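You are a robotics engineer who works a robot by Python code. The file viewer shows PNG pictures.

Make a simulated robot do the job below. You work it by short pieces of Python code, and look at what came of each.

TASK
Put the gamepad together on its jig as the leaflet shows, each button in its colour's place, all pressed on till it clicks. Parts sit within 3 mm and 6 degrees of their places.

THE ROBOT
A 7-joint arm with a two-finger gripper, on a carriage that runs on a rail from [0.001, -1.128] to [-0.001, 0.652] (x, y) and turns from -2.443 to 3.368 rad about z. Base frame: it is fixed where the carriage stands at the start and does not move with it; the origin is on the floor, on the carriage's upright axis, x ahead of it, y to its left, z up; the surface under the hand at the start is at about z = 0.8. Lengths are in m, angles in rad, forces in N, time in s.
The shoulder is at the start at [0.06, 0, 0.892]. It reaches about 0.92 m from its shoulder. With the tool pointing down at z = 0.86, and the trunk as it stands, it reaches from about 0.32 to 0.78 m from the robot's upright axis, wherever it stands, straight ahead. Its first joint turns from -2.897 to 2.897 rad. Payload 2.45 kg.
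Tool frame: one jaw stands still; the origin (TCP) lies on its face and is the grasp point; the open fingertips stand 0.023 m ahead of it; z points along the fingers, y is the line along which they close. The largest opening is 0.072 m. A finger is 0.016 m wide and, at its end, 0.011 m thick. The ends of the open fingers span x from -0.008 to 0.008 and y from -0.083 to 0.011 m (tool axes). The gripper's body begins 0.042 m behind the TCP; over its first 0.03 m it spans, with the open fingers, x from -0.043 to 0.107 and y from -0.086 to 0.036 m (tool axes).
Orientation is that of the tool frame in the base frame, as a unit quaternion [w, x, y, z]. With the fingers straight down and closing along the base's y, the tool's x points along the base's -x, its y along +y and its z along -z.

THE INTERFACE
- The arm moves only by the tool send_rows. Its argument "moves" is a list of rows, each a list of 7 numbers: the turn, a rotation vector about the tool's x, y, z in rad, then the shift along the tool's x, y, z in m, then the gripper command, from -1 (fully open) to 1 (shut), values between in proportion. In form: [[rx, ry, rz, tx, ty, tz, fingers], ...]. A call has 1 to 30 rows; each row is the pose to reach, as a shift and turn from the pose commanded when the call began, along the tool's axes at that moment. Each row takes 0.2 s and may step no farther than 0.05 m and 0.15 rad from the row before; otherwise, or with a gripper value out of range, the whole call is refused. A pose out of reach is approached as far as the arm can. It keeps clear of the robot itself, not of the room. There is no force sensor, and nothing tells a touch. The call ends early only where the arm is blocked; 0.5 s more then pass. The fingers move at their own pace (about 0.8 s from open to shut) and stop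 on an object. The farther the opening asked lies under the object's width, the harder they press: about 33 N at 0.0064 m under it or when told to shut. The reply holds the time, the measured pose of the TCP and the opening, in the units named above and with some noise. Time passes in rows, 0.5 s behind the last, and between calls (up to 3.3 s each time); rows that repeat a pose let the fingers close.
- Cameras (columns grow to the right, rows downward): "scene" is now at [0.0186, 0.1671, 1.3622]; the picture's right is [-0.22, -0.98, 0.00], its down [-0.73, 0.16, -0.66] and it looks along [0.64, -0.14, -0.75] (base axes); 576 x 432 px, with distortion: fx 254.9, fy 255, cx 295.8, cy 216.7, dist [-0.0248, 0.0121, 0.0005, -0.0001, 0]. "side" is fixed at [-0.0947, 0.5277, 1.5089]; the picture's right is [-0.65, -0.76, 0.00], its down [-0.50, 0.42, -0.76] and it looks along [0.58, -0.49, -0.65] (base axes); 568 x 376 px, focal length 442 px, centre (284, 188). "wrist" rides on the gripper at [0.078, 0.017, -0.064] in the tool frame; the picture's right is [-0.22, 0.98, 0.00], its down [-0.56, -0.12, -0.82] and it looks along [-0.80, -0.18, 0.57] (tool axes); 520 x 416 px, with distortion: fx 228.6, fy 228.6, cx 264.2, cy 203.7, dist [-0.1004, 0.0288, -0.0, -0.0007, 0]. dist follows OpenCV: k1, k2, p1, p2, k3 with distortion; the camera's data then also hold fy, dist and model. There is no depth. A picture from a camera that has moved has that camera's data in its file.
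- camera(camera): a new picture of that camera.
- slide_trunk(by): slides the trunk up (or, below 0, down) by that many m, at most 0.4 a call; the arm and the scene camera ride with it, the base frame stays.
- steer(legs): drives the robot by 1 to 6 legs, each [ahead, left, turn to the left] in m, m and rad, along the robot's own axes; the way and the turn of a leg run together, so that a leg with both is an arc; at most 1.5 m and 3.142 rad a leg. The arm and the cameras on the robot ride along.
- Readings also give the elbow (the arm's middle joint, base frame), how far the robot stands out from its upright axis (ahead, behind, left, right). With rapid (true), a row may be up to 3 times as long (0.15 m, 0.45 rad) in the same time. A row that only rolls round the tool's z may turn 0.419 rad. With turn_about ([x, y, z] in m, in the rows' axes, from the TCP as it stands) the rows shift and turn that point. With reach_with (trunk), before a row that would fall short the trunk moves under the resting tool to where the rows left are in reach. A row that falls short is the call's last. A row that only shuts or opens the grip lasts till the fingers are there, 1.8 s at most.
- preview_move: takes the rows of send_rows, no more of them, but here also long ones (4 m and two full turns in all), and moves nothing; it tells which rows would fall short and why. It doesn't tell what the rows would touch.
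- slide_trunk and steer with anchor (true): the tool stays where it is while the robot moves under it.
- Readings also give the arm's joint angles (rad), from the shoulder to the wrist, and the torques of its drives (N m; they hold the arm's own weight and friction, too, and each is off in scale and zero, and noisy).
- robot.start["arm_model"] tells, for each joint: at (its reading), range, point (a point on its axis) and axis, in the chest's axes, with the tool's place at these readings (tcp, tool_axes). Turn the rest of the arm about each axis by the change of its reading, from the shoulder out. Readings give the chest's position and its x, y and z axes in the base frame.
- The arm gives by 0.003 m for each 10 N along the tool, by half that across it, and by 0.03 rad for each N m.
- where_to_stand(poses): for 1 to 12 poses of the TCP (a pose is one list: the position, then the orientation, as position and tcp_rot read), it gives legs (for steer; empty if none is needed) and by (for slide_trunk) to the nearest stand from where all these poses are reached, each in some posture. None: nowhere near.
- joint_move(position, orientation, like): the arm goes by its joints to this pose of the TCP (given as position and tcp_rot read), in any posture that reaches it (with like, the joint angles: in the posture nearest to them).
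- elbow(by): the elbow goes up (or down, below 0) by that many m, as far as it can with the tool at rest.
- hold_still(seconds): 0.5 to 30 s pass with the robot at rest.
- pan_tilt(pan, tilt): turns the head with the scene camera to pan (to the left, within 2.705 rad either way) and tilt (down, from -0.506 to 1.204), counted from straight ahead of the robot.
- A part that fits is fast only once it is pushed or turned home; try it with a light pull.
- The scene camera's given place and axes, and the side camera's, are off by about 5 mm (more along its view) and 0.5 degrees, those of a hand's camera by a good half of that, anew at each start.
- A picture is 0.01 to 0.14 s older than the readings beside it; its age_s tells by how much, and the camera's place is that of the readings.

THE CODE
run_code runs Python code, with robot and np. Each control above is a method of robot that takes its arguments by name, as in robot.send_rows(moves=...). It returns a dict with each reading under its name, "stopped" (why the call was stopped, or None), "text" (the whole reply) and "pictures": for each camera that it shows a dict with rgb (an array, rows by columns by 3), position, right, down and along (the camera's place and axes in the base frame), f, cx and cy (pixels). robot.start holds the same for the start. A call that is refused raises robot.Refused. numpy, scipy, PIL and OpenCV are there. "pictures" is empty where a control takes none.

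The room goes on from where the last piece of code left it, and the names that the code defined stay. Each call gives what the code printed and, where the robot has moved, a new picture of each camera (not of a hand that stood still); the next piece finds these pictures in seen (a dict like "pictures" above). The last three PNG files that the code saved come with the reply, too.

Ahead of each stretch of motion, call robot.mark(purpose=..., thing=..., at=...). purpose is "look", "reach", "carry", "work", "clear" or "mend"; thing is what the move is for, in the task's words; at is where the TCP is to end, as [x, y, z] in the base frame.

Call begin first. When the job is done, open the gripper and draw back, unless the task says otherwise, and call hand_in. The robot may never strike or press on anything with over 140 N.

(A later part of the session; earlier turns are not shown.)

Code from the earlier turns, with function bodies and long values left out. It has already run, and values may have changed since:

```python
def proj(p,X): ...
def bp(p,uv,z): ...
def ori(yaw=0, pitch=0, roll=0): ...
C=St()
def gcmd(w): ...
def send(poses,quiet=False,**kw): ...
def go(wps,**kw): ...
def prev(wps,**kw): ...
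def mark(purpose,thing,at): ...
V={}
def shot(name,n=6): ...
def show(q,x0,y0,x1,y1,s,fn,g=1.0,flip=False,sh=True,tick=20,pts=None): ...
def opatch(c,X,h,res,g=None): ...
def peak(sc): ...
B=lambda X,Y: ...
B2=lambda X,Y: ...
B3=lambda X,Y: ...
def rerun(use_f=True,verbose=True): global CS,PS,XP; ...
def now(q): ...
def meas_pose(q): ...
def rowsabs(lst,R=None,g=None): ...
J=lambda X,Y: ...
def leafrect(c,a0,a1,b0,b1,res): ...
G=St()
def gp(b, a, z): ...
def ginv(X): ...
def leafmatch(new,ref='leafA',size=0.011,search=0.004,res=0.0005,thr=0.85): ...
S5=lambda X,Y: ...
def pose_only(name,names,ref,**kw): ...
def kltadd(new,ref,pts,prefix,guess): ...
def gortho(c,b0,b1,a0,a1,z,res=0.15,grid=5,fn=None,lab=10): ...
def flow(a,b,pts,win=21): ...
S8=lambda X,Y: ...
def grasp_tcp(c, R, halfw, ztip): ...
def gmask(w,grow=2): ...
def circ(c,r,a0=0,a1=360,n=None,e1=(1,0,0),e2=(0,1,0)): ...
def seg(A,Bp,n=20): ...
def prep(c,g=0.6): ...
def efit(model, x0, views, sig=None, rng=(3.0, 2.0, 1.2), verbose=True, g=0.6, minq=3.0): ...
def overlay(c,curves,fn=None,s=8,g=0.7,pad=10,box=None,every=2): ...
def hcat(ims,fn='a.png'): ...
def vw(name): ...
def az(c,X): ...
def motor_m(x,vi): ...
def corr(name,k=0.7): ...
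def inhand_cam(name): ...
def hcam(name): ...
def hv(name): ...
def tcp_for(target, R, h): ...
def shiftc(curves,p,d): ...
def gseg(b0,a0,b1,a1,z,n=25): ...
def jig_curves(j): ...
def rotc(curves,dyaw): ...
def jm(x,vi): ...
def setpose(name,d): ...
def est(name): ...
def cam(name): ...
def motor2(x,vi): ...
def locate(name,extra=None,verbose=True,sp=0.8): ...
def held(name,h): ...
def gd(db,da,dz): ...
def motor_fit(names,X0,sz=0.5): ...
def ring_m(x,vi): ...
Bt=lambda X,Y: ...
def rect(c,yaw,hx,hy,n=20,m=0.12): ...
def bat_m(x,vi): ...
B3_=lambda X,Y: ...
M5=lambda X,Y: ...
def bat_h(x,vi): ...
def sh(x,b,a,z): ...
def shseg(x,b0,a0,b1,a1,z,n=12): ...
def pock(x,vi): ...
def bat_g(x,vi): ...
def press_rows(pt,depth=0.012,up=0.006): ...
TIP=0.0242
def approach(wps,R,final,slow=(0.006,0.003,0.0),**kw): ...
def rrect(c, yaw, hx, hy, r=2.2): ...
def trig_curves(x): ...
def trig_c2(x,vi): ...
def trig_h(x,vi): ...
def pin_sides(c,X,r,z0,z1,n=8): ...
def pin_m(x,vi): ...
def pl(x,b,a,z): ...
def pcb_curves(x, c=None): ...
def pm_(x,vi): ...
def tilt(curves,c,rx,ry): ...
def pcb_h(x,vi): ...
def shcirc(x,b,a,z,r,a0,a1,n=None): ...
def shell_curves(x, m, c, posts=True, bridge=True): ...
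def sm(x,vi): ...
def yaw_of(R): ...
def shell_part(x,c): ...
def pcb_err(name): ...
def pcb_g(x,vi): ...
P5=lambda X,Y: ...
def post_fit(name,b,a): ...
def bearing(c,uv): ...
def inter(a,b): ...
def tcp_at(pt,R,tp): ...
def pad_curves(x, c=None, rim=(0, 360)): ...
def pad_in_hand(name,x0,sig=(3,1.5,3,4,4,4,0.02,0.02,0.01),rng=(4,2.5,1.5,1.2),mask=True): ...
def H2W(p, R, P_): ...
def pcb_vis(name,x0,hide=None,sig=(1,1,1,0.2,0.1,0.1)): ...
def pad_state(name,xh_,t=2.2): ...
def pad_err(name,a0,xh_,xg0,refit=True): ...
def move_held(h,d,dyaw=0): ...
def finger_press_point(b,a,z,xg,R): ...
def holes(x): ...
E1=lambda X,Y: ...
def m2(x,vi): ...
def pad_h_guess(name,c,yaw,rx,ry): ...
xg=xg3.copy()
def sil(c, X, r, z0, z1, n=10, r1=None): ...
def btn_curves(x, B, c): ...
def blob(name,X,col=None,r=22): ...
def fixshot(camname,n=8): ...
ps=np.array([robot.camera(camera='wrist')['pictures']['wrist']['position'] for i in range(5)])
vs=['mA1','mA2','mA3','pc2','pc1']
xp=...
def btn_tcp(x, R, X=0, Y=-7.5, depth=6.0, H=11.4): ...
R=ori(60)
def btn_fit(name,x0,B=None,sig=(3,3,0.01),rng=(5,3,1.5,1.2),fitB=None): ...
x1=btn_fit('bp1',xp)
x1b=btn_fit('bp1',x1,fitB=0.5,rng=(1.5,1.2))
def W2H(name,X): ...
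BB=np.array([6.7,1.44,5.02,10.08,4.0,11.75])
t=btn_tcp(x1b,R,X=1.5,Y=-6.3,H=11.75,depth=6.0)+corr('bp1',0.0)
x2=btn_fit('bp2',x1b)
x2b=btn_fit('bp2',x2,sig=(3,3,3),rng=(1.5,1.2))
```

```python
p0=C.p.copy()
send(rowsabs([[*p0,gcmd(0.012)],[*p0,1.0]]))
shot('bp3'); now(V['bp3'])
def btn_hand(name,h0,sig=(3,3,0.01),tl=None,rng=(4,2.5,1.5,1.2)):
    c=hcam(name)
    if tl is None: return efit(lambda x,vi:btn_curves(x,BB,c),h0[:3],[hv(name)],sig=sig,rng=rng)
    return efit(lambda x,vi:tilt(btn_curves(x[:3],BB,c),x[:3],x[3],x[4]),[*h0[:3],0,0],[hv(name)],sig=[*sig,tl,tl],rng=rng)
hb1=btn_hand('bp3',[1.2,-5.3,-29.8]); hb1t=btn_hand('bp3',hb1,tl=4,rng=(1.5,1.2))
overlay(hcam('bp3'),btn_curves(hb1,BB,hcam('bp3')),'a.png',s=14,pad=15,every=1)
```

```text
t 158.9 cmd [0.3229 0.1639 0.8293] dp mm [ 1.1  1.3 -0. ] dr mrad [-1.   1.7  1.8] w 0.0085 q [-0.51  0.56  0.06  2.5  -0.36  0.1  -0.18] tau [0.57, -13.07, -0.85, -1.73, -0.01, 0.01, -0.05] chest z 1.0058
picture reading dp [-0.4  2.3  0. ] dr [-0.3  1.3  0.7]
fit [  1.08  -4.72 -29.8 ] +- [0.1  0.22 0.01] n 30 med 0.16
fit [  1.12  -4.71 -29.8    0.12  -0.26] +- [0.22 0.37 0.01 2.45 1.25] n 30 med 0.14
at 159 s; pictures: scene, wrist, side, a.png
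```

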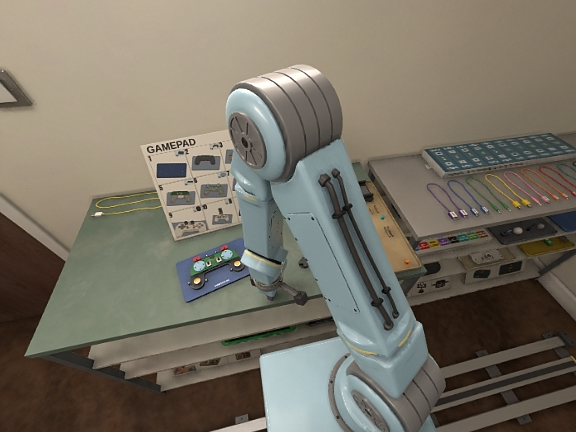

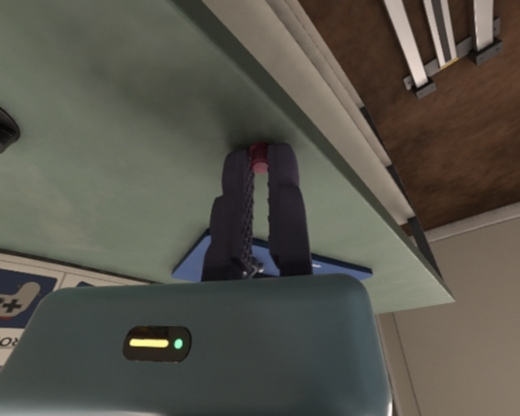

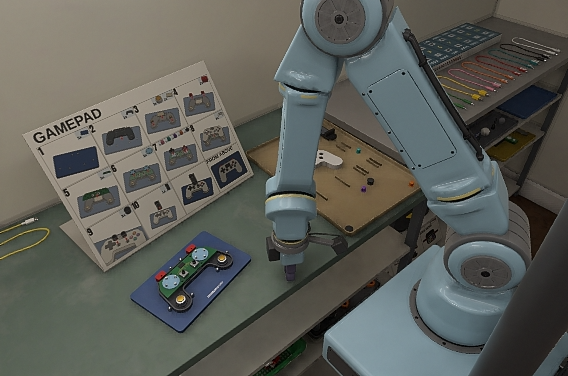

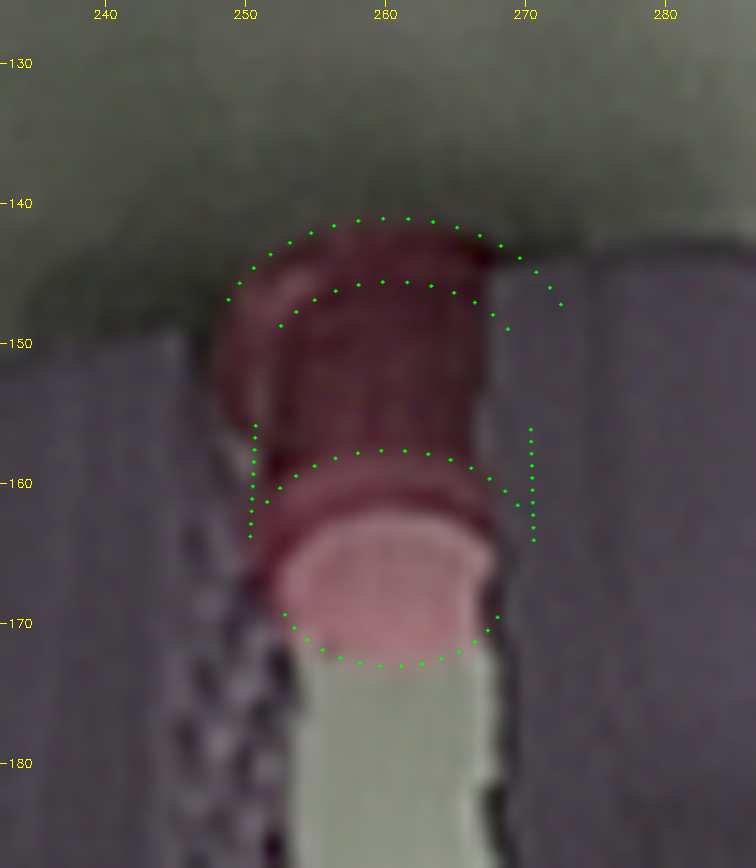

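```python
def btn_curves(x,B,c):
    X=np.array(x[:3])*1e-3; rf,tf,rb,hb,rt,H=np.array(B)*1e-3; an=az(c,X); Z=lambda h:X+[0,0,h]
    return sil(c,X,rb,X[2]+tf+0.0025,X[2]+hb-0.0005,10)+[circ(Z(0),rf,an-65,an+65,18),circ(Z(H),rt,an+110,an+250,14),circ(Z(hb),rb,an-60,an+60,14),circ(Z(tf),rb,an-55,an+55,12),circ(Z(H),rt,an-80,an+80,16)]
xb=btn_fit('bp1',x1b,fitB=0.3,rng=(1.5,1.2)); xb2=btn_fit('bp2',x2,fitB=0.3,rng=(1.5,1.2)); BB=(xb[3:]+xb2[3:])/2
hb1=btn_hand('bp3',hb1,rng=(1.5,1.2))
PIN={'pink':(-1.24,-29.1),'teal':(-13.24,-41.1),'purple':(-1.24,-53.1),'orange':(10.76,-41.1)}
Rb=ori(G.yaw+90)
tgt=tcp_for(sh(xg,*PIN['pink'],830.0),Rb,hb1); print(tgt)
mark('carry','pink button',tgt-[0,0,0.008])
send(approach([(C.p+[0.003,0.003,0.03],None,None),(tgt+gd(-10,-8,24),Rb,None)],Rb,tgt,slow=(0.004,0.0)))
shot('bp4')
def btn_err(name,pin,h,xg0):
    locate(name,sp=1.2,verbose=False)
    hc=hcam(name); hide=proj(hc,np.vstack(btn_curves(h,BB,hc)))
    x=pcb_vis(name,[*xg0[:3],819.9,0,0],hide)
    e=ginv(held(name,h))-ginv(sh(x,*pin,826.85))
    print('part - pin tip',np.round(e,2),'cmd err',np.round(ginv(est(name)[0])-ginv(C.p),2)); return e,x
hb2=btn_hand('bp4',hb1,rng=(2,1.5,1.2))
e,xg2=btn_err('bp4',PIN['pink'],hb2,xg)
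def pins_curves(c,x,a0=-41.1):
    return sum([pin_sides(c,sh(x,-1.24+db,a0+da,820),0.0018,0.8219,0.826)+[circ(sh(x,-1.24+db,a0+da,826.85),0.0012,n=10)] for db,da in((12,0),(-12,0),(0,12),(0,-12))],[])
overlay(cam('bp4'),pins_curves(cam('bp4'),xg2),'a.png',s=9,pad=25,every=1)
```

```text
fit [329.14 162.04 799.4    6.81   1.41   5.06  10.03   3.84  11.91] +- [0.12 0.12 0.01 0.15 0.21 0.08 0.19 0.07 0.18] n 88 med 0.06
fit [329.31 162.85 799.4    6.8    1.4    5.14  10.11   3.9   11.81] +- [0.13 0.16 0.01 0.18 0.21 0.13 0.19 0.08 0.18] n 70 med 0.11
fit [  1.16  -4.68 -29.8 ] +- [0.09 0.2  0.01] n 37 med 0.11
[0.4667 0.2852 0.8598]
t 161.4 cmd [0.4667 0.2852 0.8598] dp mm [0.8 1.1 0.9] dr mrad [-2.  4. -2.] w 0.0085 q [-0.32  0.74  0.42  1.87 -0.67  0.74 -1.01] tau [0.53, -18.19, 2.13, -5.4, -0.08, -0.13, -0.04] chest z 1.0058
fit [  1.1   -4.77 -29.8 ] +- [0.1  0.2  0.01] n 37 med 0.18
fit [ -0.12   0.64   0.22 819.97  -0.01  -0.  ] +- [0.13 0.16 0.16 0.18 0.1  0.1 ] n 66 med 0.17
part - pin tip [0.23 0.16 3.62] cmd err [-0.02  0.51  0.49]
at 161 s; pictures: scene, wrist, side, a.png
```

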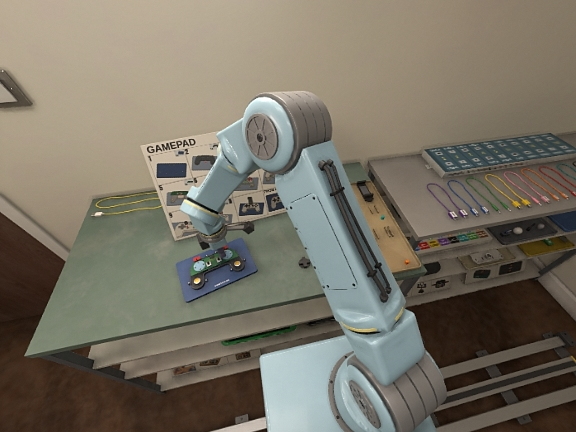

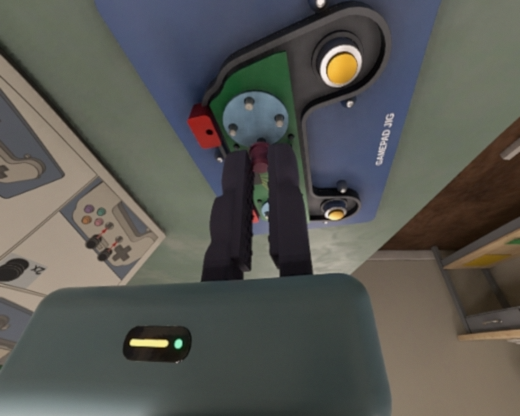

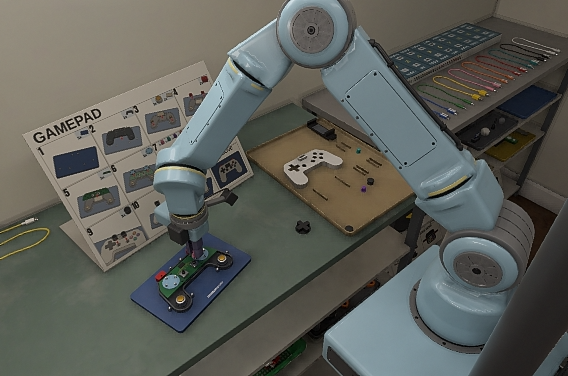

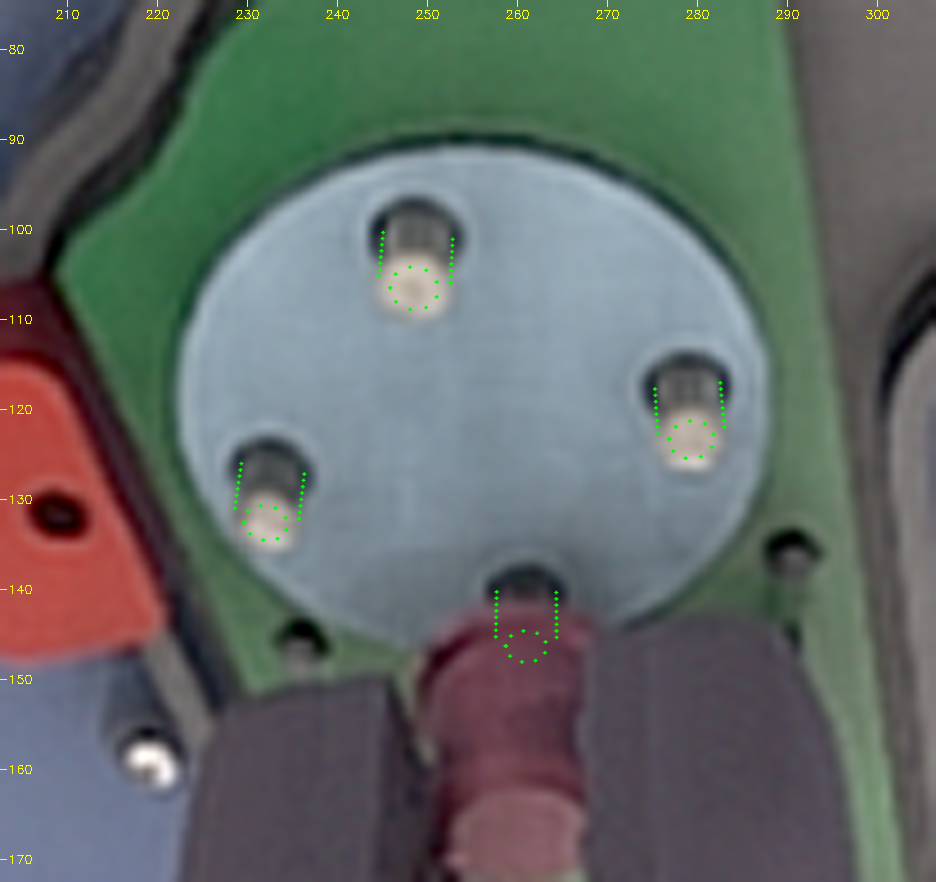

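```python
p,R=move_held(hb2,(-0.2,0.2,-2.5))
send(rowsabs([p,p-[0,0,0.0015],p-[0,0,0.004]],R=R))
shot('bp5')
hb3=btn_hand('bp5',hb2,rng=(2,1.5,1.2))
e,xg2=btn_err('bp5',PIN['pink'],hb3,xg)
hcat([show(V[k],215,95,305,190,6,None,0.7) for k in('bp4','bp5')],'a.png')
```

```text
t 162.3 cmd [0.4665 0.2854 0.8533] dp mm [0.9 1.7 1.2] dr mrad [-2.  4. -2.] w 0.0085 q [-0.32  0.75  0.41  1.87 -0.67  0.73 -1.  ] tau [0.48, -17.35, 1.51, -5.42, -0.17, -0.26, -0.03] chest z 1.0059
fit [  1.15  -4.72 -29.8 ] +- [0.09 0.19 0.01] n 38 med 0.15
fit [ -0.15   0.5    0.31 819.98  -0.01  -0.01] +- [0.08 0.17 0.11 0.17 0.1  0.1 ] n 62 med 0.15
part - pin tip [ 0.52  0.2  -2.75] cmd err [0.55 0.15 0.61]
at 162 s; pictures: scene, wrist, side, a.png
```

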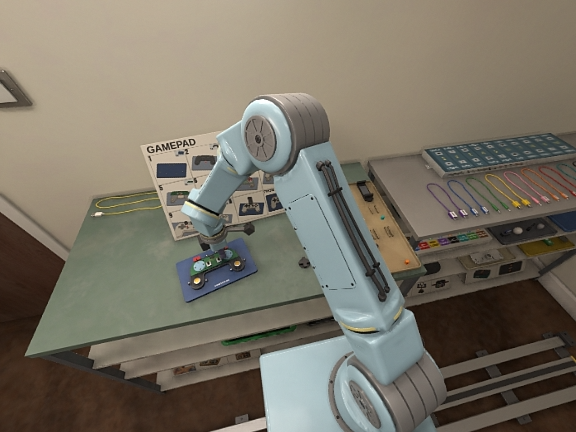

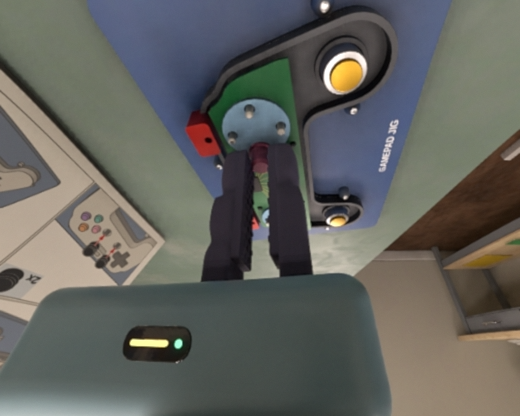

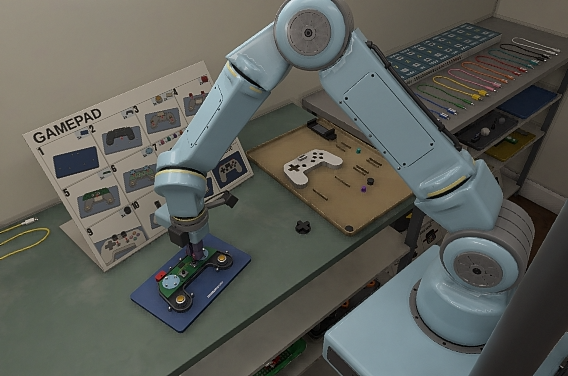

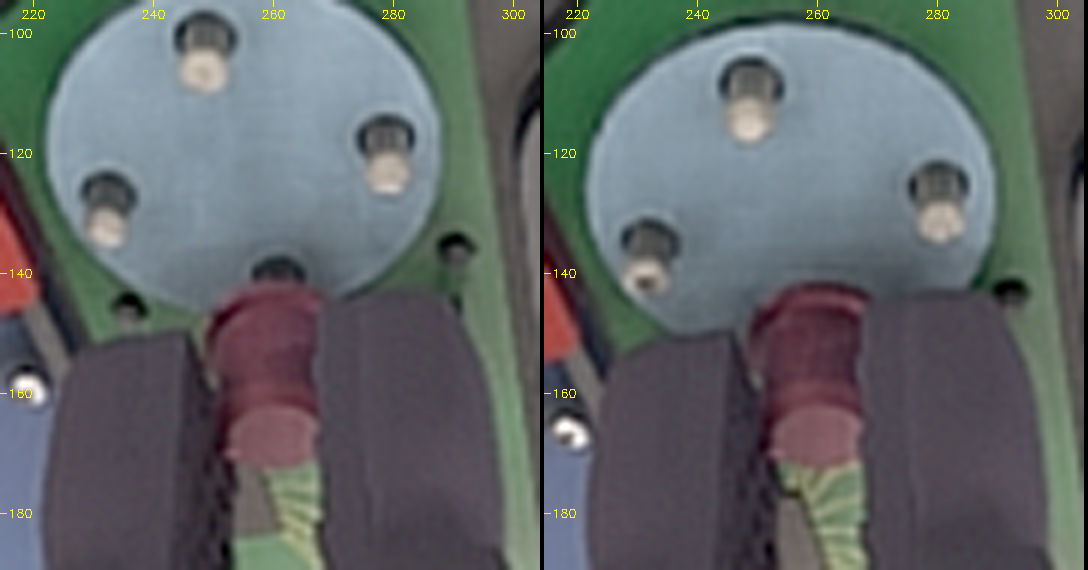

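```python
pc_=C.p+gd(-0.2,0,-2.2)
mark('work','pink button',pc_)
send(rowsabs([pc_,pc_-[0,0,0.004],pc_-[0,0,0.008],pc_-[0,0,0.010]]))
shot('bp6')
hb4=btn_hand('bp6',hb3,sig=(0.01,1,3),rng=(3,2,1.5,1.2))
e,_=btn_err('bp6',PIN['pink'],hb4,xg)
hcat([show(V[k],215,95,305,190,6,None,0.7) for k in('bp5','bp6')],'a.png')
```

```text
t 163.3 cmd [0.4663 0.2853 0.8411] dp mm [ 0.3 -0.3 11.8] dr mrad [ 0.8 -5.6 -0.4] w 0.0085 q [-0.33  0.75  0.4   1.88 -0.67  0.7  -0.98] tau [-0.72, -7.53, -0.48, -1.43, -0.08, -0.65, -0.03] chest z 1.0063
fit [  1.15  -4.52 -29.04] +- [0.01 0.19 0.09] n 38 med 0.10
fit [ -0.     0.48   0.25 819.97  -0.01  -0.01] +- [0.13 0.18 0.17 0.18 0.1  0.1 ] n 49 med 0.17
part - pin tip [-0.05  0.5  -3.99] cmd err [ 0.21  0.4  10.77]
at 163 s; pictures: scene, wrist, side, a.png
```

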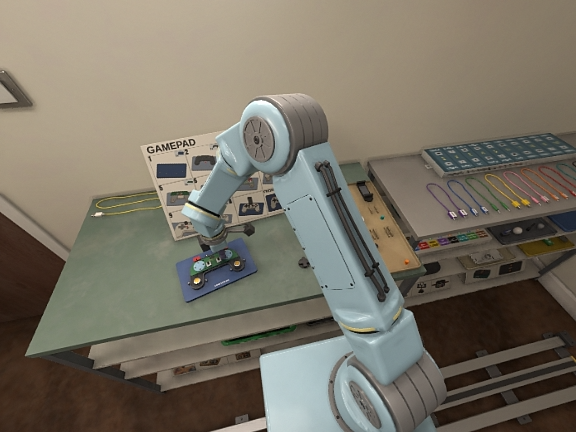

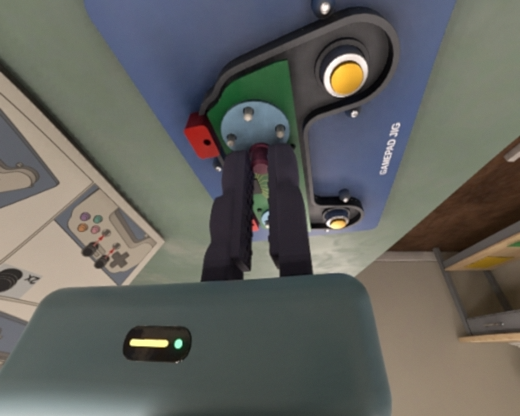

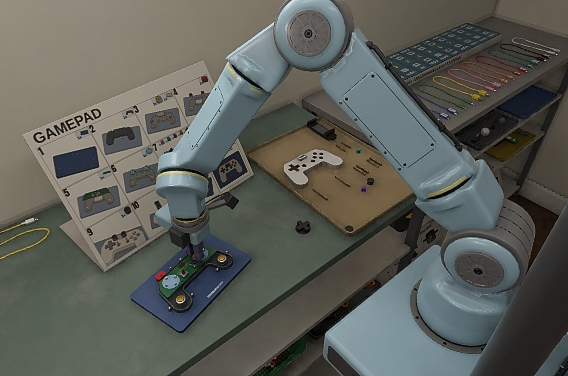

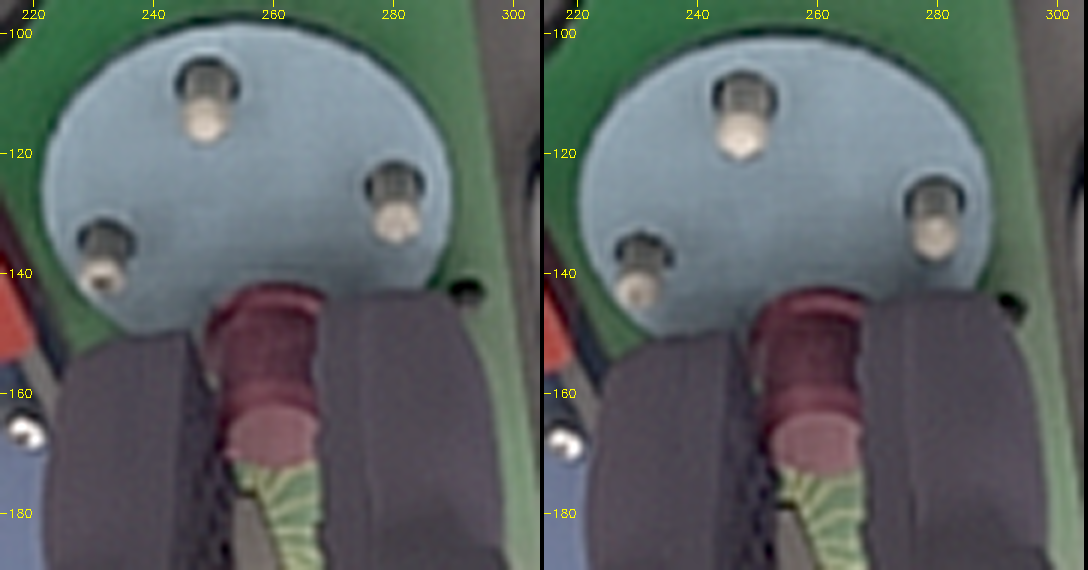

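```python
send(rowsabs([pc_-[0,0,0.004],pc_+[0,0,0.001],pc_+[0,0,0.0032]]))
shot('bp7')
ptsA=[(248,113),(280,130),(231,141),(207,141),(345,78),(255,101)]; ptsJ=[(321,8),(354,113),(388,160),(160,240)]
print('parts',flow('bp6','bp7',ptsA,15).tolist()); print('jig',flow('bp6','bp7',ptsJ,15).tolist())
locate('bp7',sp=1.2)
hb5=btn_hand('bp7',hb4,sig=(0.01,1,3),rng=(3,2,1.5,1.2))
hcat([show(V[k],215,95,305,190,6,None,0.7) for k in('bp6','bp7')],'a.png')
```

```text
t 164.3 cmd [0.4663 0.2853 0.8543] dp mm [ 0.1 -0.1  0.7] dr mrad [-1.6  1.2 -2. ] w 0.0085 q [-0.32  0.75  0.41  1.87 -0.67  0.72 -1.  ] tau [0.12, -18.44, 1.9, -6.1, -0.11, -0.08, -0.05] chest z 1.0055
parts [[-0.11999999731779099, 0.699999988079071], [-0.20000000298023224, 0.12999999523162842], [0.03999999910593033, 0.4000000059604645], [-0.1599999964237213, 0.6299999952316284], [-1.2799999713897705, -2.2100000381469727], [0.33000001311302185, 0.6800000071525574]]
jig [[-1.1200000047683716, -1.1100000143051147], [-1.2300000190734863, -2.299999952316284], [-1.399999976158142, -2.5299999713897705], [0.28999999165534973, -0.5]]
fit [ 0.61  0.3  -0.24  0.25 -0.18  0.05] +- [0.27 0.6  0.1  1.5  1.87 1.17] n 82 med 0.06
bp7 tcp in G [ -5.64 -29.73 854.05] err to cmd [ 0.45 -0.06 -0.25] rot [-1.  -0.  -0.8]
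fit [  1.15  -4.63 -29.08] +- [0.01 0.18 0.09] n 39 med 0.13
at 164 s; pictures: scene, wrist, side, a.png
```

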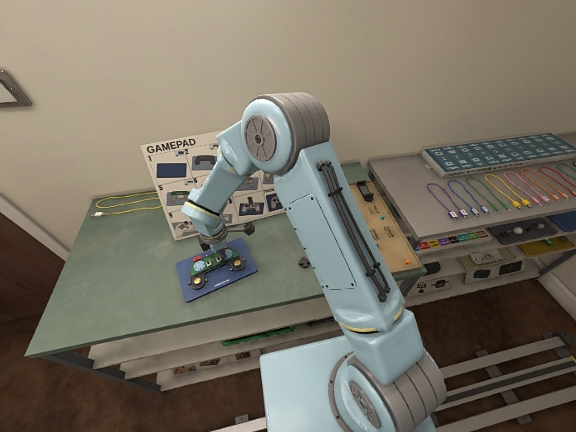

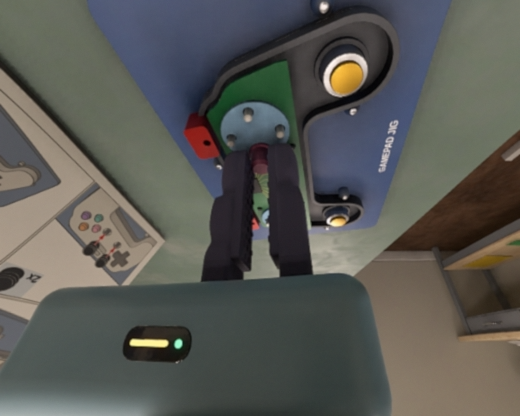

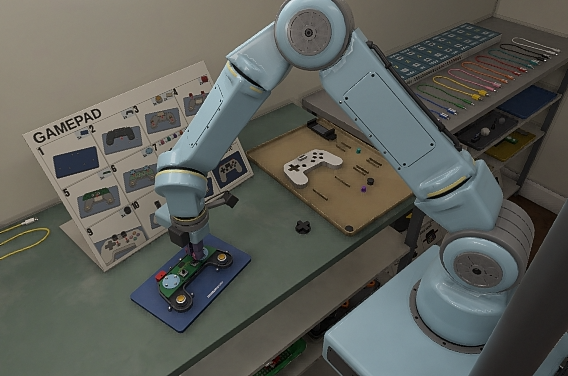

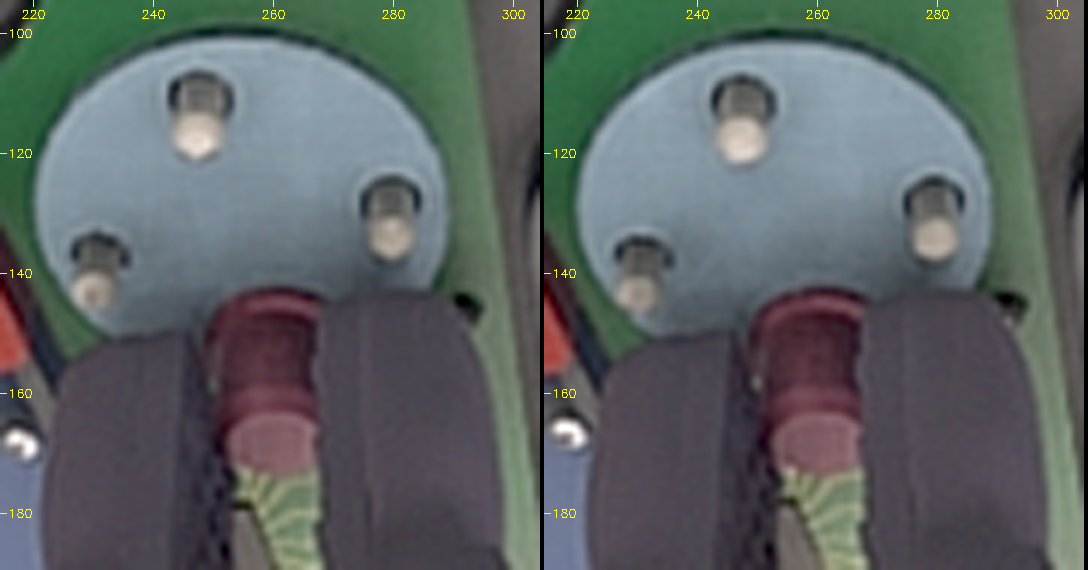

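```python
c3=cam('pe3'); X0=bp(c3,np.array([133.5,185.]),0.8035+0.0118)*1e3
xt=btn_fit('pe3',[X0[0],X0[1],803.5],rng=(3,2,1.2)); 
X0=bp(c3,np.array([444,141.]),0.8035+0.0118)*1e3; xo=btn_fit('pe3',[X0[0],X0[1],803.5],rng=(3,2,1.2))
cs1=dict(cam('side')); cs1['rgb']=V['side2']['rgb']
print(proj(cs1,xt*1e-3+[0,0,0.006]))
Rt=ori(G.yaw); t=btn_tcp(xt,Rt,X=3.0,Y=-7.5,H=11.8); print(t)
mark('clear','pink button',pc_+[0,0,0.025])
p=pc_+[0,0,0.0008]
send(rowsabs([p,[*p,gcmd(0.015)]]),quiet=True)
mark('reach','teal button',t)
Yv=C.R[:,1]
go([(p+Yv*0.001+[0,0,0.024],None,gcmd(0.019)),(t+[0,0.04,0.045],Rt,None),(t+[0,0,0.010],Rt,None)],blend=0.012)
shot('bt_1'); now(V['bt_1'])
xt1=btn_fit('bt_1',xt,rng=(7,4,2,1.2)); print('in hand',W2H('bt_1',xt1*1e-3))
xt1b=btn_fit('bt_1',xt1,sig=(3,3,3),rng=(1.5,1.2))
overlay(cam('bt_1'),btn_curves(xt1,BB,cam('bt_1')),'a.png',s=12,pad=20,every=1)
```

```text
fit [ 521.75 -251.73  803.5 ] +- [0.12 0.12 0.01] n 89 med 0.22
fit [ 342.54 -247.38  803.5 ] +- [0.07 0.09 0.01] n 93 med 0.10
[358.3557 149.743 ]
[ 0.5168 -0.2453  0.8335]
t 168.3 cmd [ 0.5168 -0.2453  0.8435] dp mm [ 0.8 -0.8 -1.4] dr mrad [ 4.   0.5 -0.6] w 0.0187 q [ 0.56  0.77  0.1   1.79 -0.29  0.69 -0.84] tau [-0.29, -19.39, -0.56, -5.62, -0.07, -0.13, -0.01] chest z 1.0057
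picture reading dp [ 1.   0.6 -2.5] dr [ 4.2  0.1 -1.5]
fit [ 522.43 -251.44  803.5 ] +- [0.11 0.08 0.01] n 69 med 0.25
in hand [  3.227   -7.4772 -38.853 ]
fit [ 524.82 -251.53  800.65] +- [0.68 0.08 0.8 ] n 69 med 0.11
at 168 s; pictures: scene, wrist, side, a.png
```

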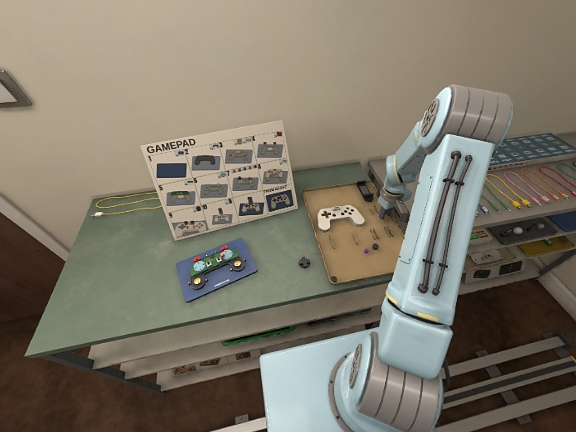

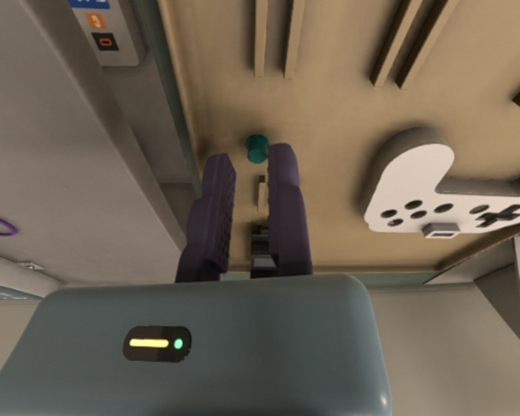

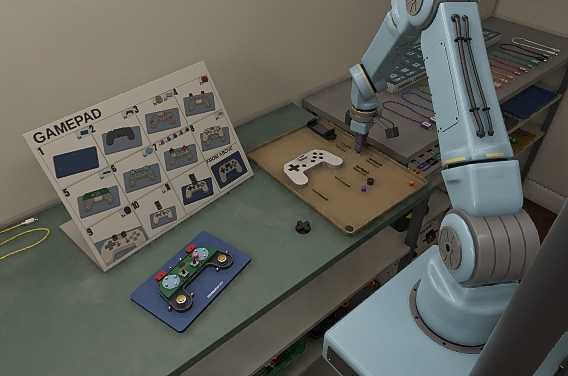

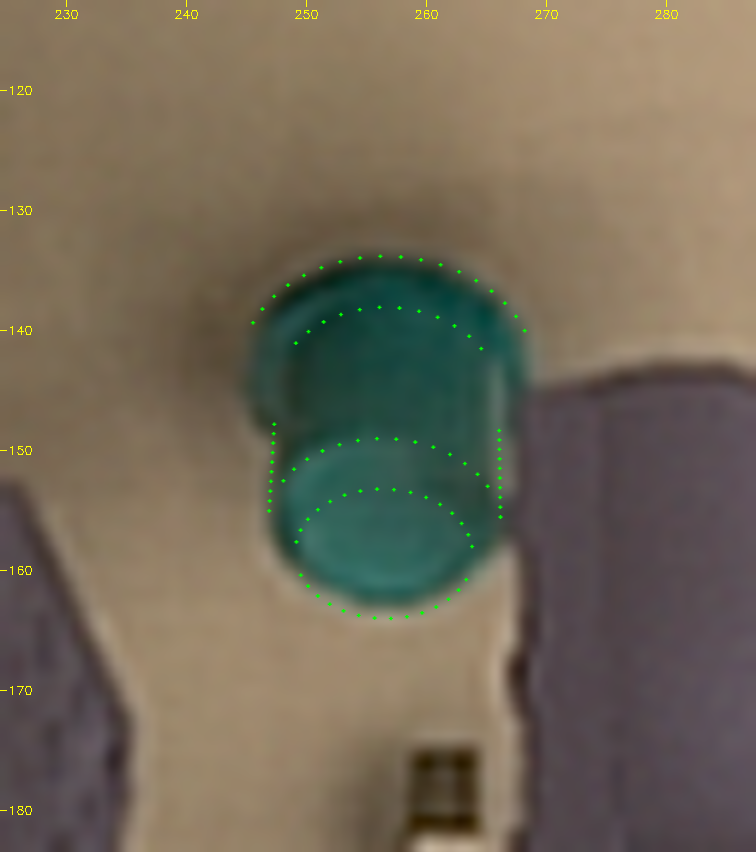

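```python
xt1c=btn_fit('bt_1',[*xt1[:2],803.0],rng=(1.5,1.2))
t=btn_tcp(xt1c,Rt,X=2.8,Y=-6.2,H=11.8,depth=6.0)
send(rowsabs([t+[0,0,0.005],t+[0,0,0.001],t]))
shot('bt_2'); now(V['bt_2'])
xt2=btn_fit('bt_2',xt1c); print('in hand',W2H('bt_2',xt2[:3]*1e-3))
for g_ in (0.6,1.0,1.6,2.2):
    for n,x_ in (('bp1',x1),('bp2',x2),('bt_1',xt1c),('bt_2',xt2)):
        c=cam(n); r_=efit(lambda x,vi:btn_curves(x,BB,c),x_[:3],[vw(n)],sig=(5,5,5),rng=(1.5,1.2),g=g_,verbose=False,minq=1.0); print(g_,n,np.round(r_,2),end=' | ')
    print()
overlay(cam('bt_2'),btn_curves(xt2,BB,cam('bt_2')),'a.png',s=12,pad=20,every=1)
```

```text
fit [ 522.85 -251.46  803.  ] +- [0.1  0.08 0.01] n 70 med 0.23
t 169.2 cmd [ 0.5185 -0.2462  0.833 ] dp mm [1.1 1.2 0.2] dr mrad [ 4.   0.5 -0.6] w 0.0187 q [ 0.56  0.79  0.09  1.78 -0.29  0.67 -0.84] tau [0.25, -19.03, -0.54, -6.03, -0.07, -0.01, -0.03] chest z 1.0057
picture reading dp [ 0.8  0.8 -0.7] dr [ 4.4  1.7 -1.4]
fit [ 521.82 -251.78  803.  ] +- [0.11 0.08 0.01] n 67 med 0.34
in hand [  1.119   -6.6944 -29.77  ]
0.6 bp1 [329.15 162.04 799.43] | 0.6 bp2 [329.24 162.76 799.48] | 0.6 bt_1 [ 525.1  -251.54  800.31] | 0.6 bt_2 [ 524.17 -251.88  800.56] | 
1.0 bp1 [329.1  162.01 799.51] | 1.0 bp2 [329.15 162.66 799.63] | 1.0 bt_1 [ 524.14 -251.52  801.39] | 1.0 bt_2 [ 523.41 -251.89  801.35] | 
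1.6 bp1 [328.99 161.93 799.7 ] | 1.6 bp2 [329.22 162.7  799.57] | 1.6 bt_1 [ 523.05 -251.51  802.59] | 1.6 bt_2 [ 522.45 -251.91  802.33] | 
2.2 bp1 [329.17 162.13 799.45] | 2.2 bp2 [329.65 163.08 799.02] | 2.2 bt_1 [ 522.2  -251.52  803.49] | 2.2 bt_2 [ 521.69 -251.92  803.09] |
at 169 s; pictures: scene, wrist, side, a.png
```

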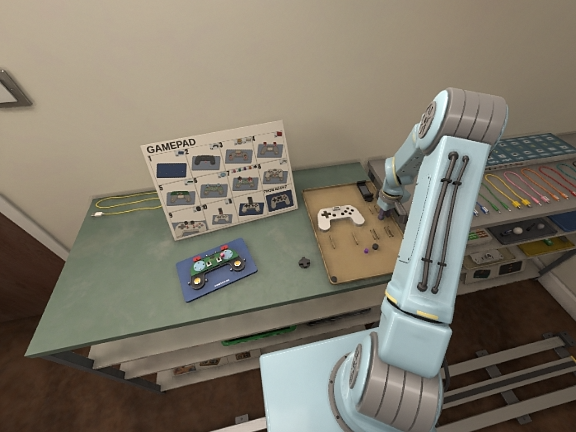

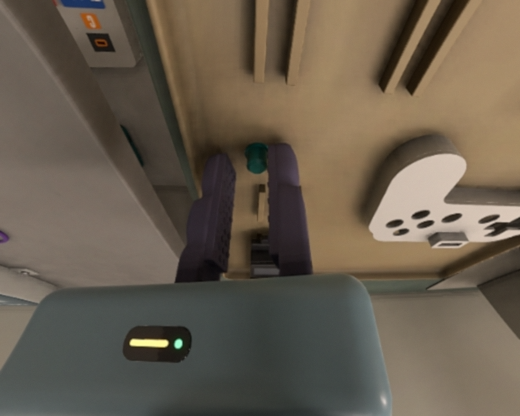

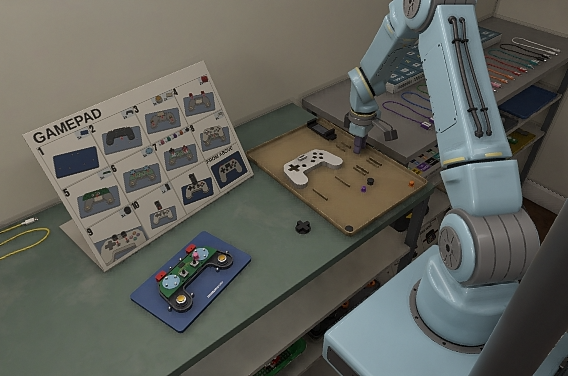

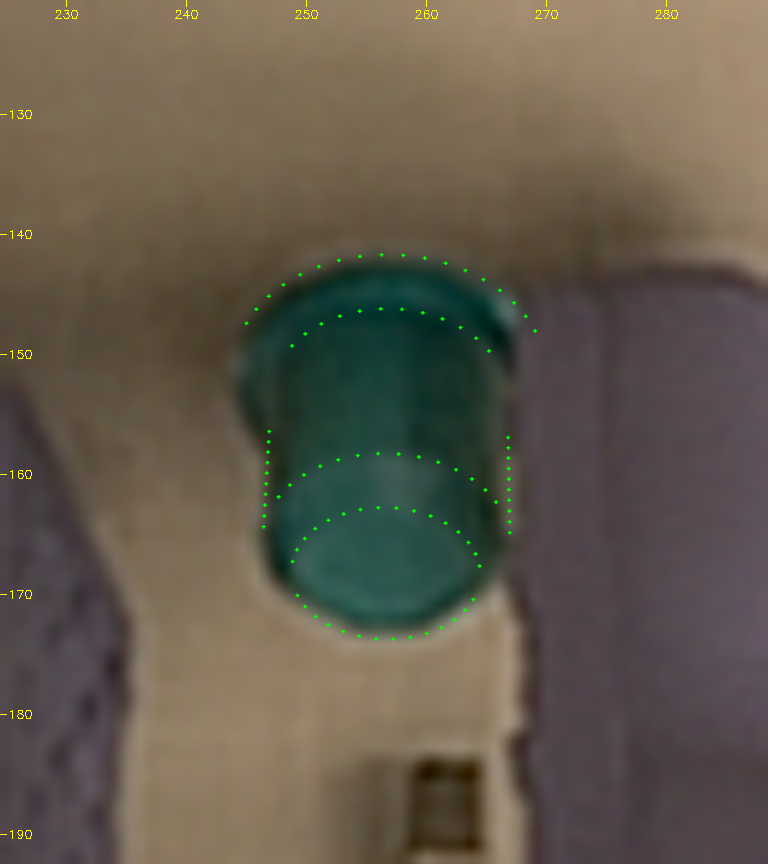

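```python
def btn_hand(name,h0,sig=(3,3,0.01),rng=(4,2.5,1.5,1.2),g=1.8):
    c=hcam(name); return efit(lambda x,vi:btn_curves(x,BB,c),h0[:3],[hv(name)],sig=sig,rng=rng,g=g,minq=1.0)
h0=W2H('bt_2',np.array([521.75,-251.9,803.1])*1e-3); print(h0)
p0=C.p.copy()
send(rowsabs([[*p0,gcmd(0.012)],[*p0,1.0]]),quiet=True)
shot('bt_3')
ht1=btn_hand('bt_3',[h0[0],-4.7,h0[2]],sig=(3,0.15,0.01))
assert abs(ht1[0]-h0[0])<1.5 and 0.0075<V['bt_3']['w']<0.0105
Rb=ori(G.yaw+30)
def los(h,R):
    d=np.array(h)-hcam('bt_3')['position']*1e3; d=R@(d*[-1,1,-1]); return d/-d[2]
tgt=tcp_for(sh(xg,*PIN['teal'],826.85),Rb,ht1)-los(ht1,Rb)*0.003; print(tgt,los(ht1,Rb))
mark('carry','teal button',tcp_for(sh(xg,*PIN['teal'],822.5),Rb,ht1))
send(approach([(C.p+[0,0.003,0.04],None,None),(tgt+gd(-6,-12,24),Rb,None)],Rb,tgt,slow=(0.004,0.0)))
shot('bt_4')
ht2=btn_hand('bt_4',ht1,sig=(3,0.15,0.01),rng=(2,1.5,1.2))
e,xg2=btn_err('bt_4',PIN['teal'],ht2,xg)
lg=ginv(gp(0,0,0)+los(ht2,Rb)*1e-3); print('los in G',lg,'error at the tip height',e+lg*e[2])
overlay(cam('bt_4'),pins_curves(cam('bt_4'),xg2),'a.png',s=9,pad=25,every=1)
```

```text
[  1.0215  -6.7873 -29.6693]
fit [  0.98  -4.68 -29.67] +- [0.14 0.14 0.01] n 34 med 0.15
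[0.4563 0.274  0.8595] [ 0.7675  0.4752 -1.    ]
t 173.7 cmd [0.4563 0.274  0.8595] dp mm [ 0.2 -0.2  1.2] dr mrad [ 3.7  1.5 -2. ] w 0.0088 q [-0.48  0.68  0.16  1.93 -0.35  0.64 -0.18] tau [0.51, -17.71, 0.0, -5.42, -0.02, -0.05, -0.04] chest z 1.0057
fit [  0.73  -4.69 -29.67] +- [0.16 0.14 0.01] n 32 med 0.44
fit [ -0.35   0.18   0.58 819.93   0.01  -0.01] +- [0.16 0.21 0.13 0.18 0.1  0.1 ] n 102 med 0.17
part - pin tip [-2.5  -0.09  4.17] cmd err [0.12 0.4  1.18]
los in G [ 0.8644  0.2505 -1.    ] error at the tip height [1.1075 0.9525 0.    ]
at 174 s; pictures: scene, wrist, side, a.png
```

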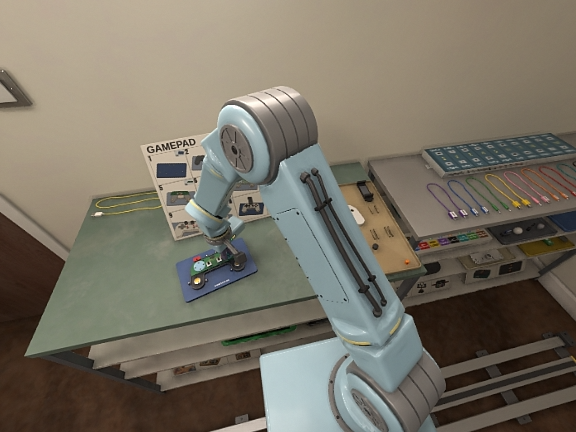

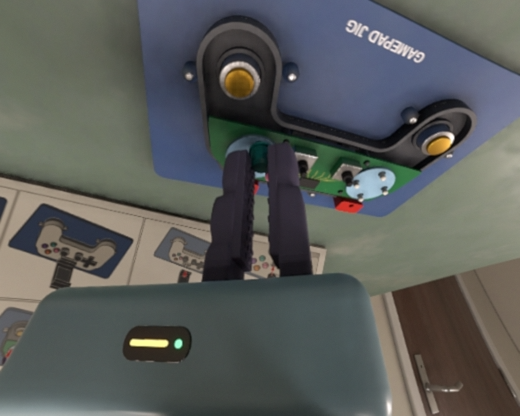

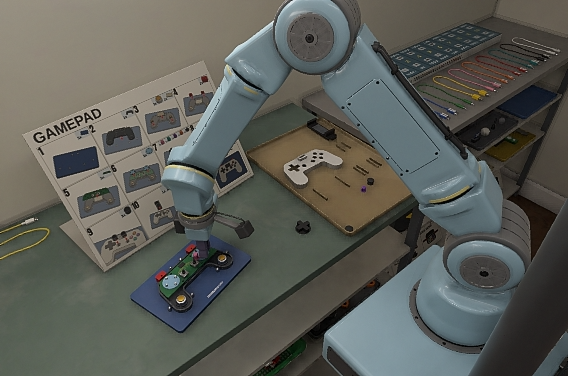

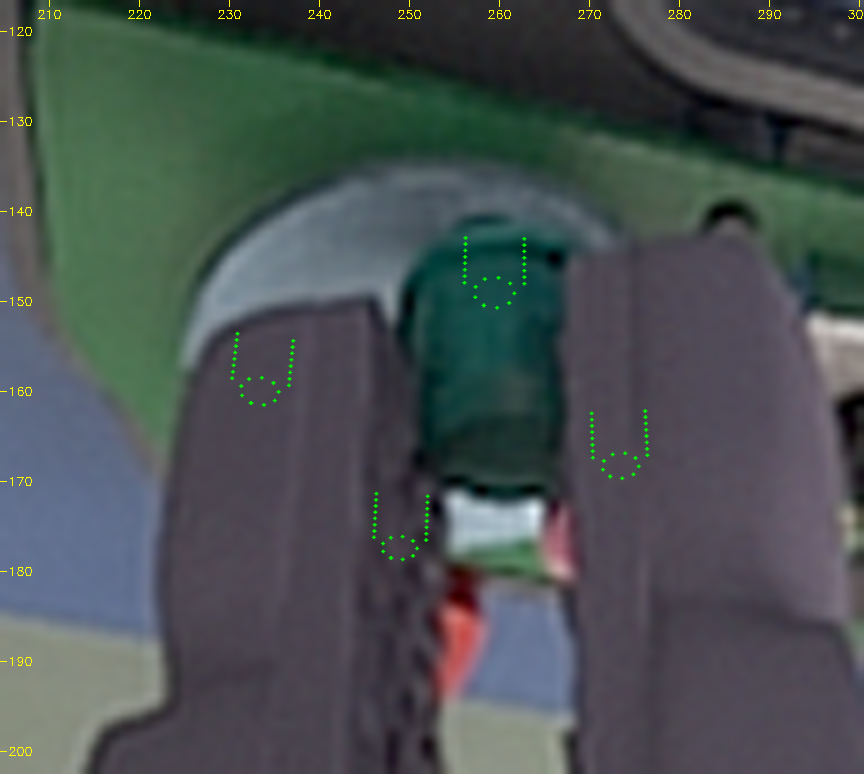

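```python
PERS=np.array([0.35,0.4,0.6])
def thread(name,e,h,depth=2.8,keep=0.3):
    ce=ginv(est(name)[0])-ginv(C.p); ep=e-(ce-PERS)*(1-keep)
    lg=ginv(gp(0,0,0)+los(h,C.R)*1e-3); p0=C.p.copy()
    W=[-1.0*lg,0.35*lg,np.array([0.2*lg[0],0.2*lg[1],-1.4]),np.array([0,0,-depth])]
    send(rowsabs([p0+gd(*(w-ep)) for w in W]))
e,xg2=btn_err('bt_4',PIN['teal'],ht1,xg)
thread('bt_4',e,ht1)
shot('bt_5')
ht3=btn_hand('bt_5',ht1,sig=(3,0.15,0.01),rng=(2,1.5,1.2))
e,xg2=btn_err('bt_5',PIN['teal'],ht1,xg2)
hcat([show(V[k],215,115,305,200,5,None,0.6) for k in('bt_3','bt_4','bt_5')],'a.png')
```

```text
fit [ -0.35   0.18   0.58 819.93   0.01  -0.01] +- [0.16 0.21 0.13 0.18 0.1  0.1 ] n 102 med 0.17
part - pin tip [-2.28  0.04  4.17] cmd err [0.12 0.4  1.18]
t 175.0 cmd [0.4583 0.2745 0.853 ] dp mm [ 0.1 -0.2  1.4] dr mrad [ 3.7  1.5 -2. ] w 0.0088 q [-0.48  0.7   0.16  1.92 -0.35  0.62 -0.18] tau [-0.11, -17.23, -0.31, -5.25, -0.11, 0.06, 0.0] chest z 1.0057
fit [  0.86  -4.67 -29.67] +- [0.17 0.14 0.01] n 34 med 0.33
fit [ -0.32   0.24   0.6  819.97   0.02  -0.  ] +- [0.17 0.23 0.14 0.18 0.1  0.1 ] n 96 med 0.17
part - pin tip [ 0.34 -0.15 -2.93] cmd err [0.66 0.31 0.65]
at 175 s; pictures: scene, wrist, side, a.png
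```

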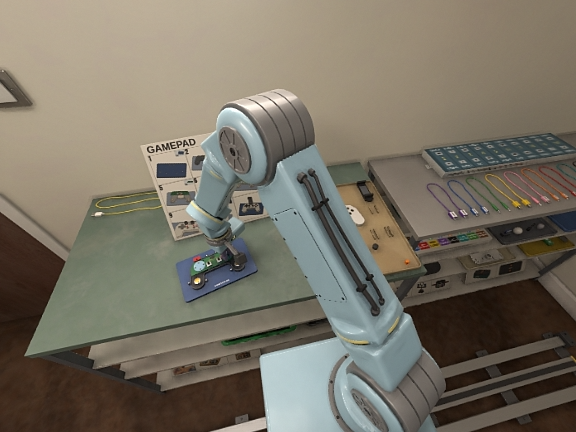

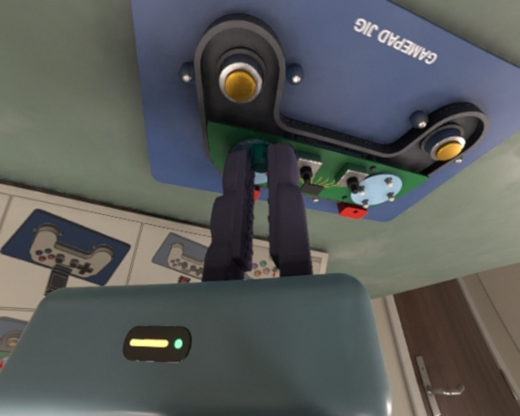

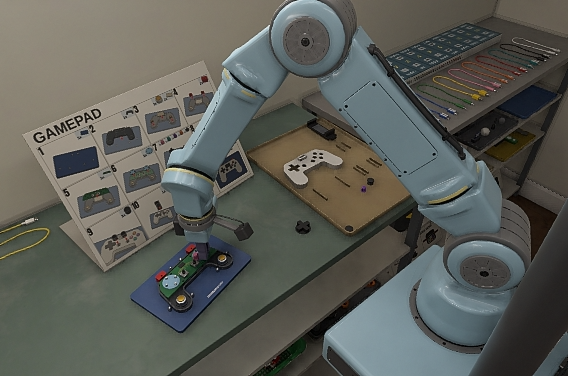

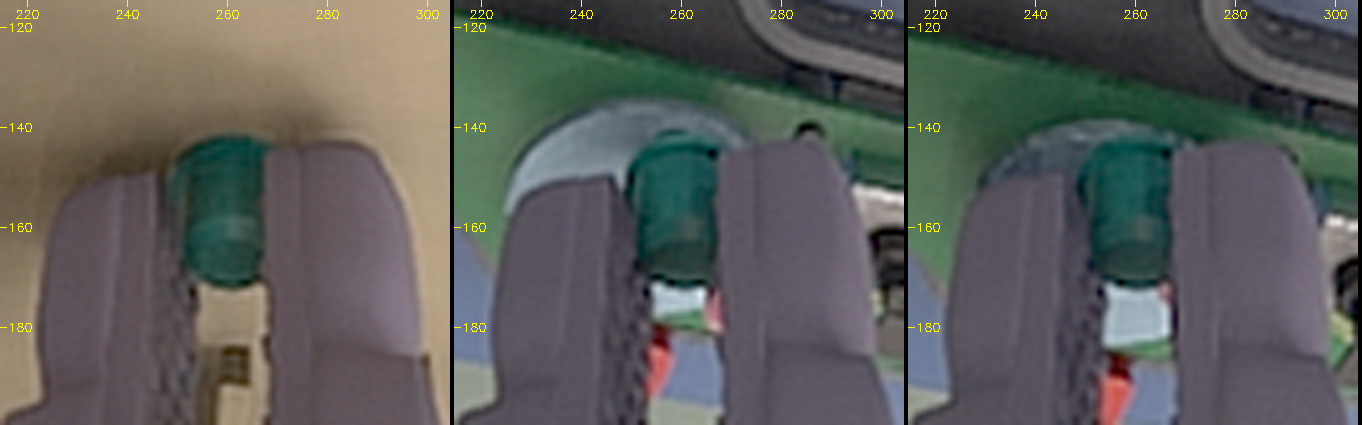

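```python
def press_pull(thing,tag,dz,ptsA,ptsJ,depth=0.010,lift=0.003,dxy=(0,0)):
    pc_=C.p+gd(dxy[0],dxy[1],dz); mark('work',thing,pc_)
    send(rowsabs([pc_,pc_-[0,0,depth*0.4],pc_-[0,0,depth*0.8],pc_-[0,0,depth]]))
    shot(tag+'P'); p1,_=locate(tag+'P',sp=1.5)
    send(rowsabs([pc_-[0,0,depth*0.4],pc_+[0,0,0.001],pc_+[0,0,lift]]))
    shot(tag+'L'); p2,_=locate(tag+'L',sp=1.2)
    print('hand rose',np.round((p2-p1)*1e3,2))
    c=cam(tag+'P'); uvA=[proj(c,X) for X in ptsA]; uvJ=[proj(c,X) for X in ptsJ]
    pred=[proj(cam(tag+'L'),X)-u for X,u in zip(ptsA,uvA)]
    for u,f,pr in zip(uvA,flow(tag+'P',tag+'L',uvA,13),pred): print('part point',np.round(u),'moved',f,'if left behind',np.round(pr,2))
    return pc_
ptsA=[sh(xg2,-10,-15,827),sh(xg2,-10,15,827),sh(xg2,-20,-33,820),sh(xg2,-20,-68,820),sh(xg2,13,0,821),sh(xg2,-1.24,29.1,826)]
pc_=press_pull('teal button','bt_',-2.0,ptsA,[],dxy=(-0.2,0.1))
print(ginv(held('bt_P',ht1)))
hcat([show(V[k],200,105,330,200,5,None,0.6) for k in('bt_P','bt_L')],'a.png')
```

```text
t 175.9 cmd [0.4581 0.2745 0.841 ] dp mm [ 1.2  1.  11.7] dr mrad [ 6.8 -5.8 -0.2] w 0.0088 q [-0.49  0.7   0.16  1.92 -0.35  0.61 -0.17] tau [-0.11, -6.73, -1.29, -1.15, -0.09, -0.56, -0.03] chest z 1.0073
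fit [-0.79 -0.27 -0.72 -0.88 -0.95 -0.  ] +- [0.12 0.16 0.15 1.44 1.38 1.26] n 89 med 0.10
bt_P tcp in G [-16.09 -37.48 851.83] err to cmd [ 0.75  0.4  10.87] rot [ 4.9 -6.9 -1.6]
t 176.8 cmd [0.4581 0.2745 0.854 ] dp mm [1.3 0.2 1.1] dr mrad [ 3.7  1.5 -2. ] w 0.0088 q [-0.48  0.69  0.16  1.92 -0.35  0.63 -0.18] tau [0.39, -17.82, -0.16, -6.02, -0.1, 0.08, -0.1] chest z 1.0062
fit [-0.13  0.72 -0.21  0.05 -0.96 -0.56] +- [0.12 0.16 0.15 1.44 1.41 1.21] n 91 med 0.07
bt_L tcp in G [-15.97 -37.41 853.84] err to cmd [ 0.87  0.47 -0.12] rot [ 2.2  0.8 -1.6]
hand rose [0.09 0.1  2.01]
part point [305. 171.] moved [ 0.3  -0.66] if left behind [-0.55 -2.53]
part point [352. 182.] moved [-0.07 -1.6 ] if left behind [-0.91 -2.45]
part point [280. 142.] moved [-0.37  0.05] if left behind [-0.37 -2.4 ]
part point [211. 126.] moved [0.01 0.72] if left behind [ 0.45 -2.38]
part point [310. 192.] moved [ 0.39 -0.78] if left behind [-0.49 -2.  ]
part point [362. 193.] moved [-0.12 -1.64] if left behind [-0.89 -2.25]
[-12.667  -40.9626 822.1722]
at 177 s; pictures: scene, wrist, side, a.png
```

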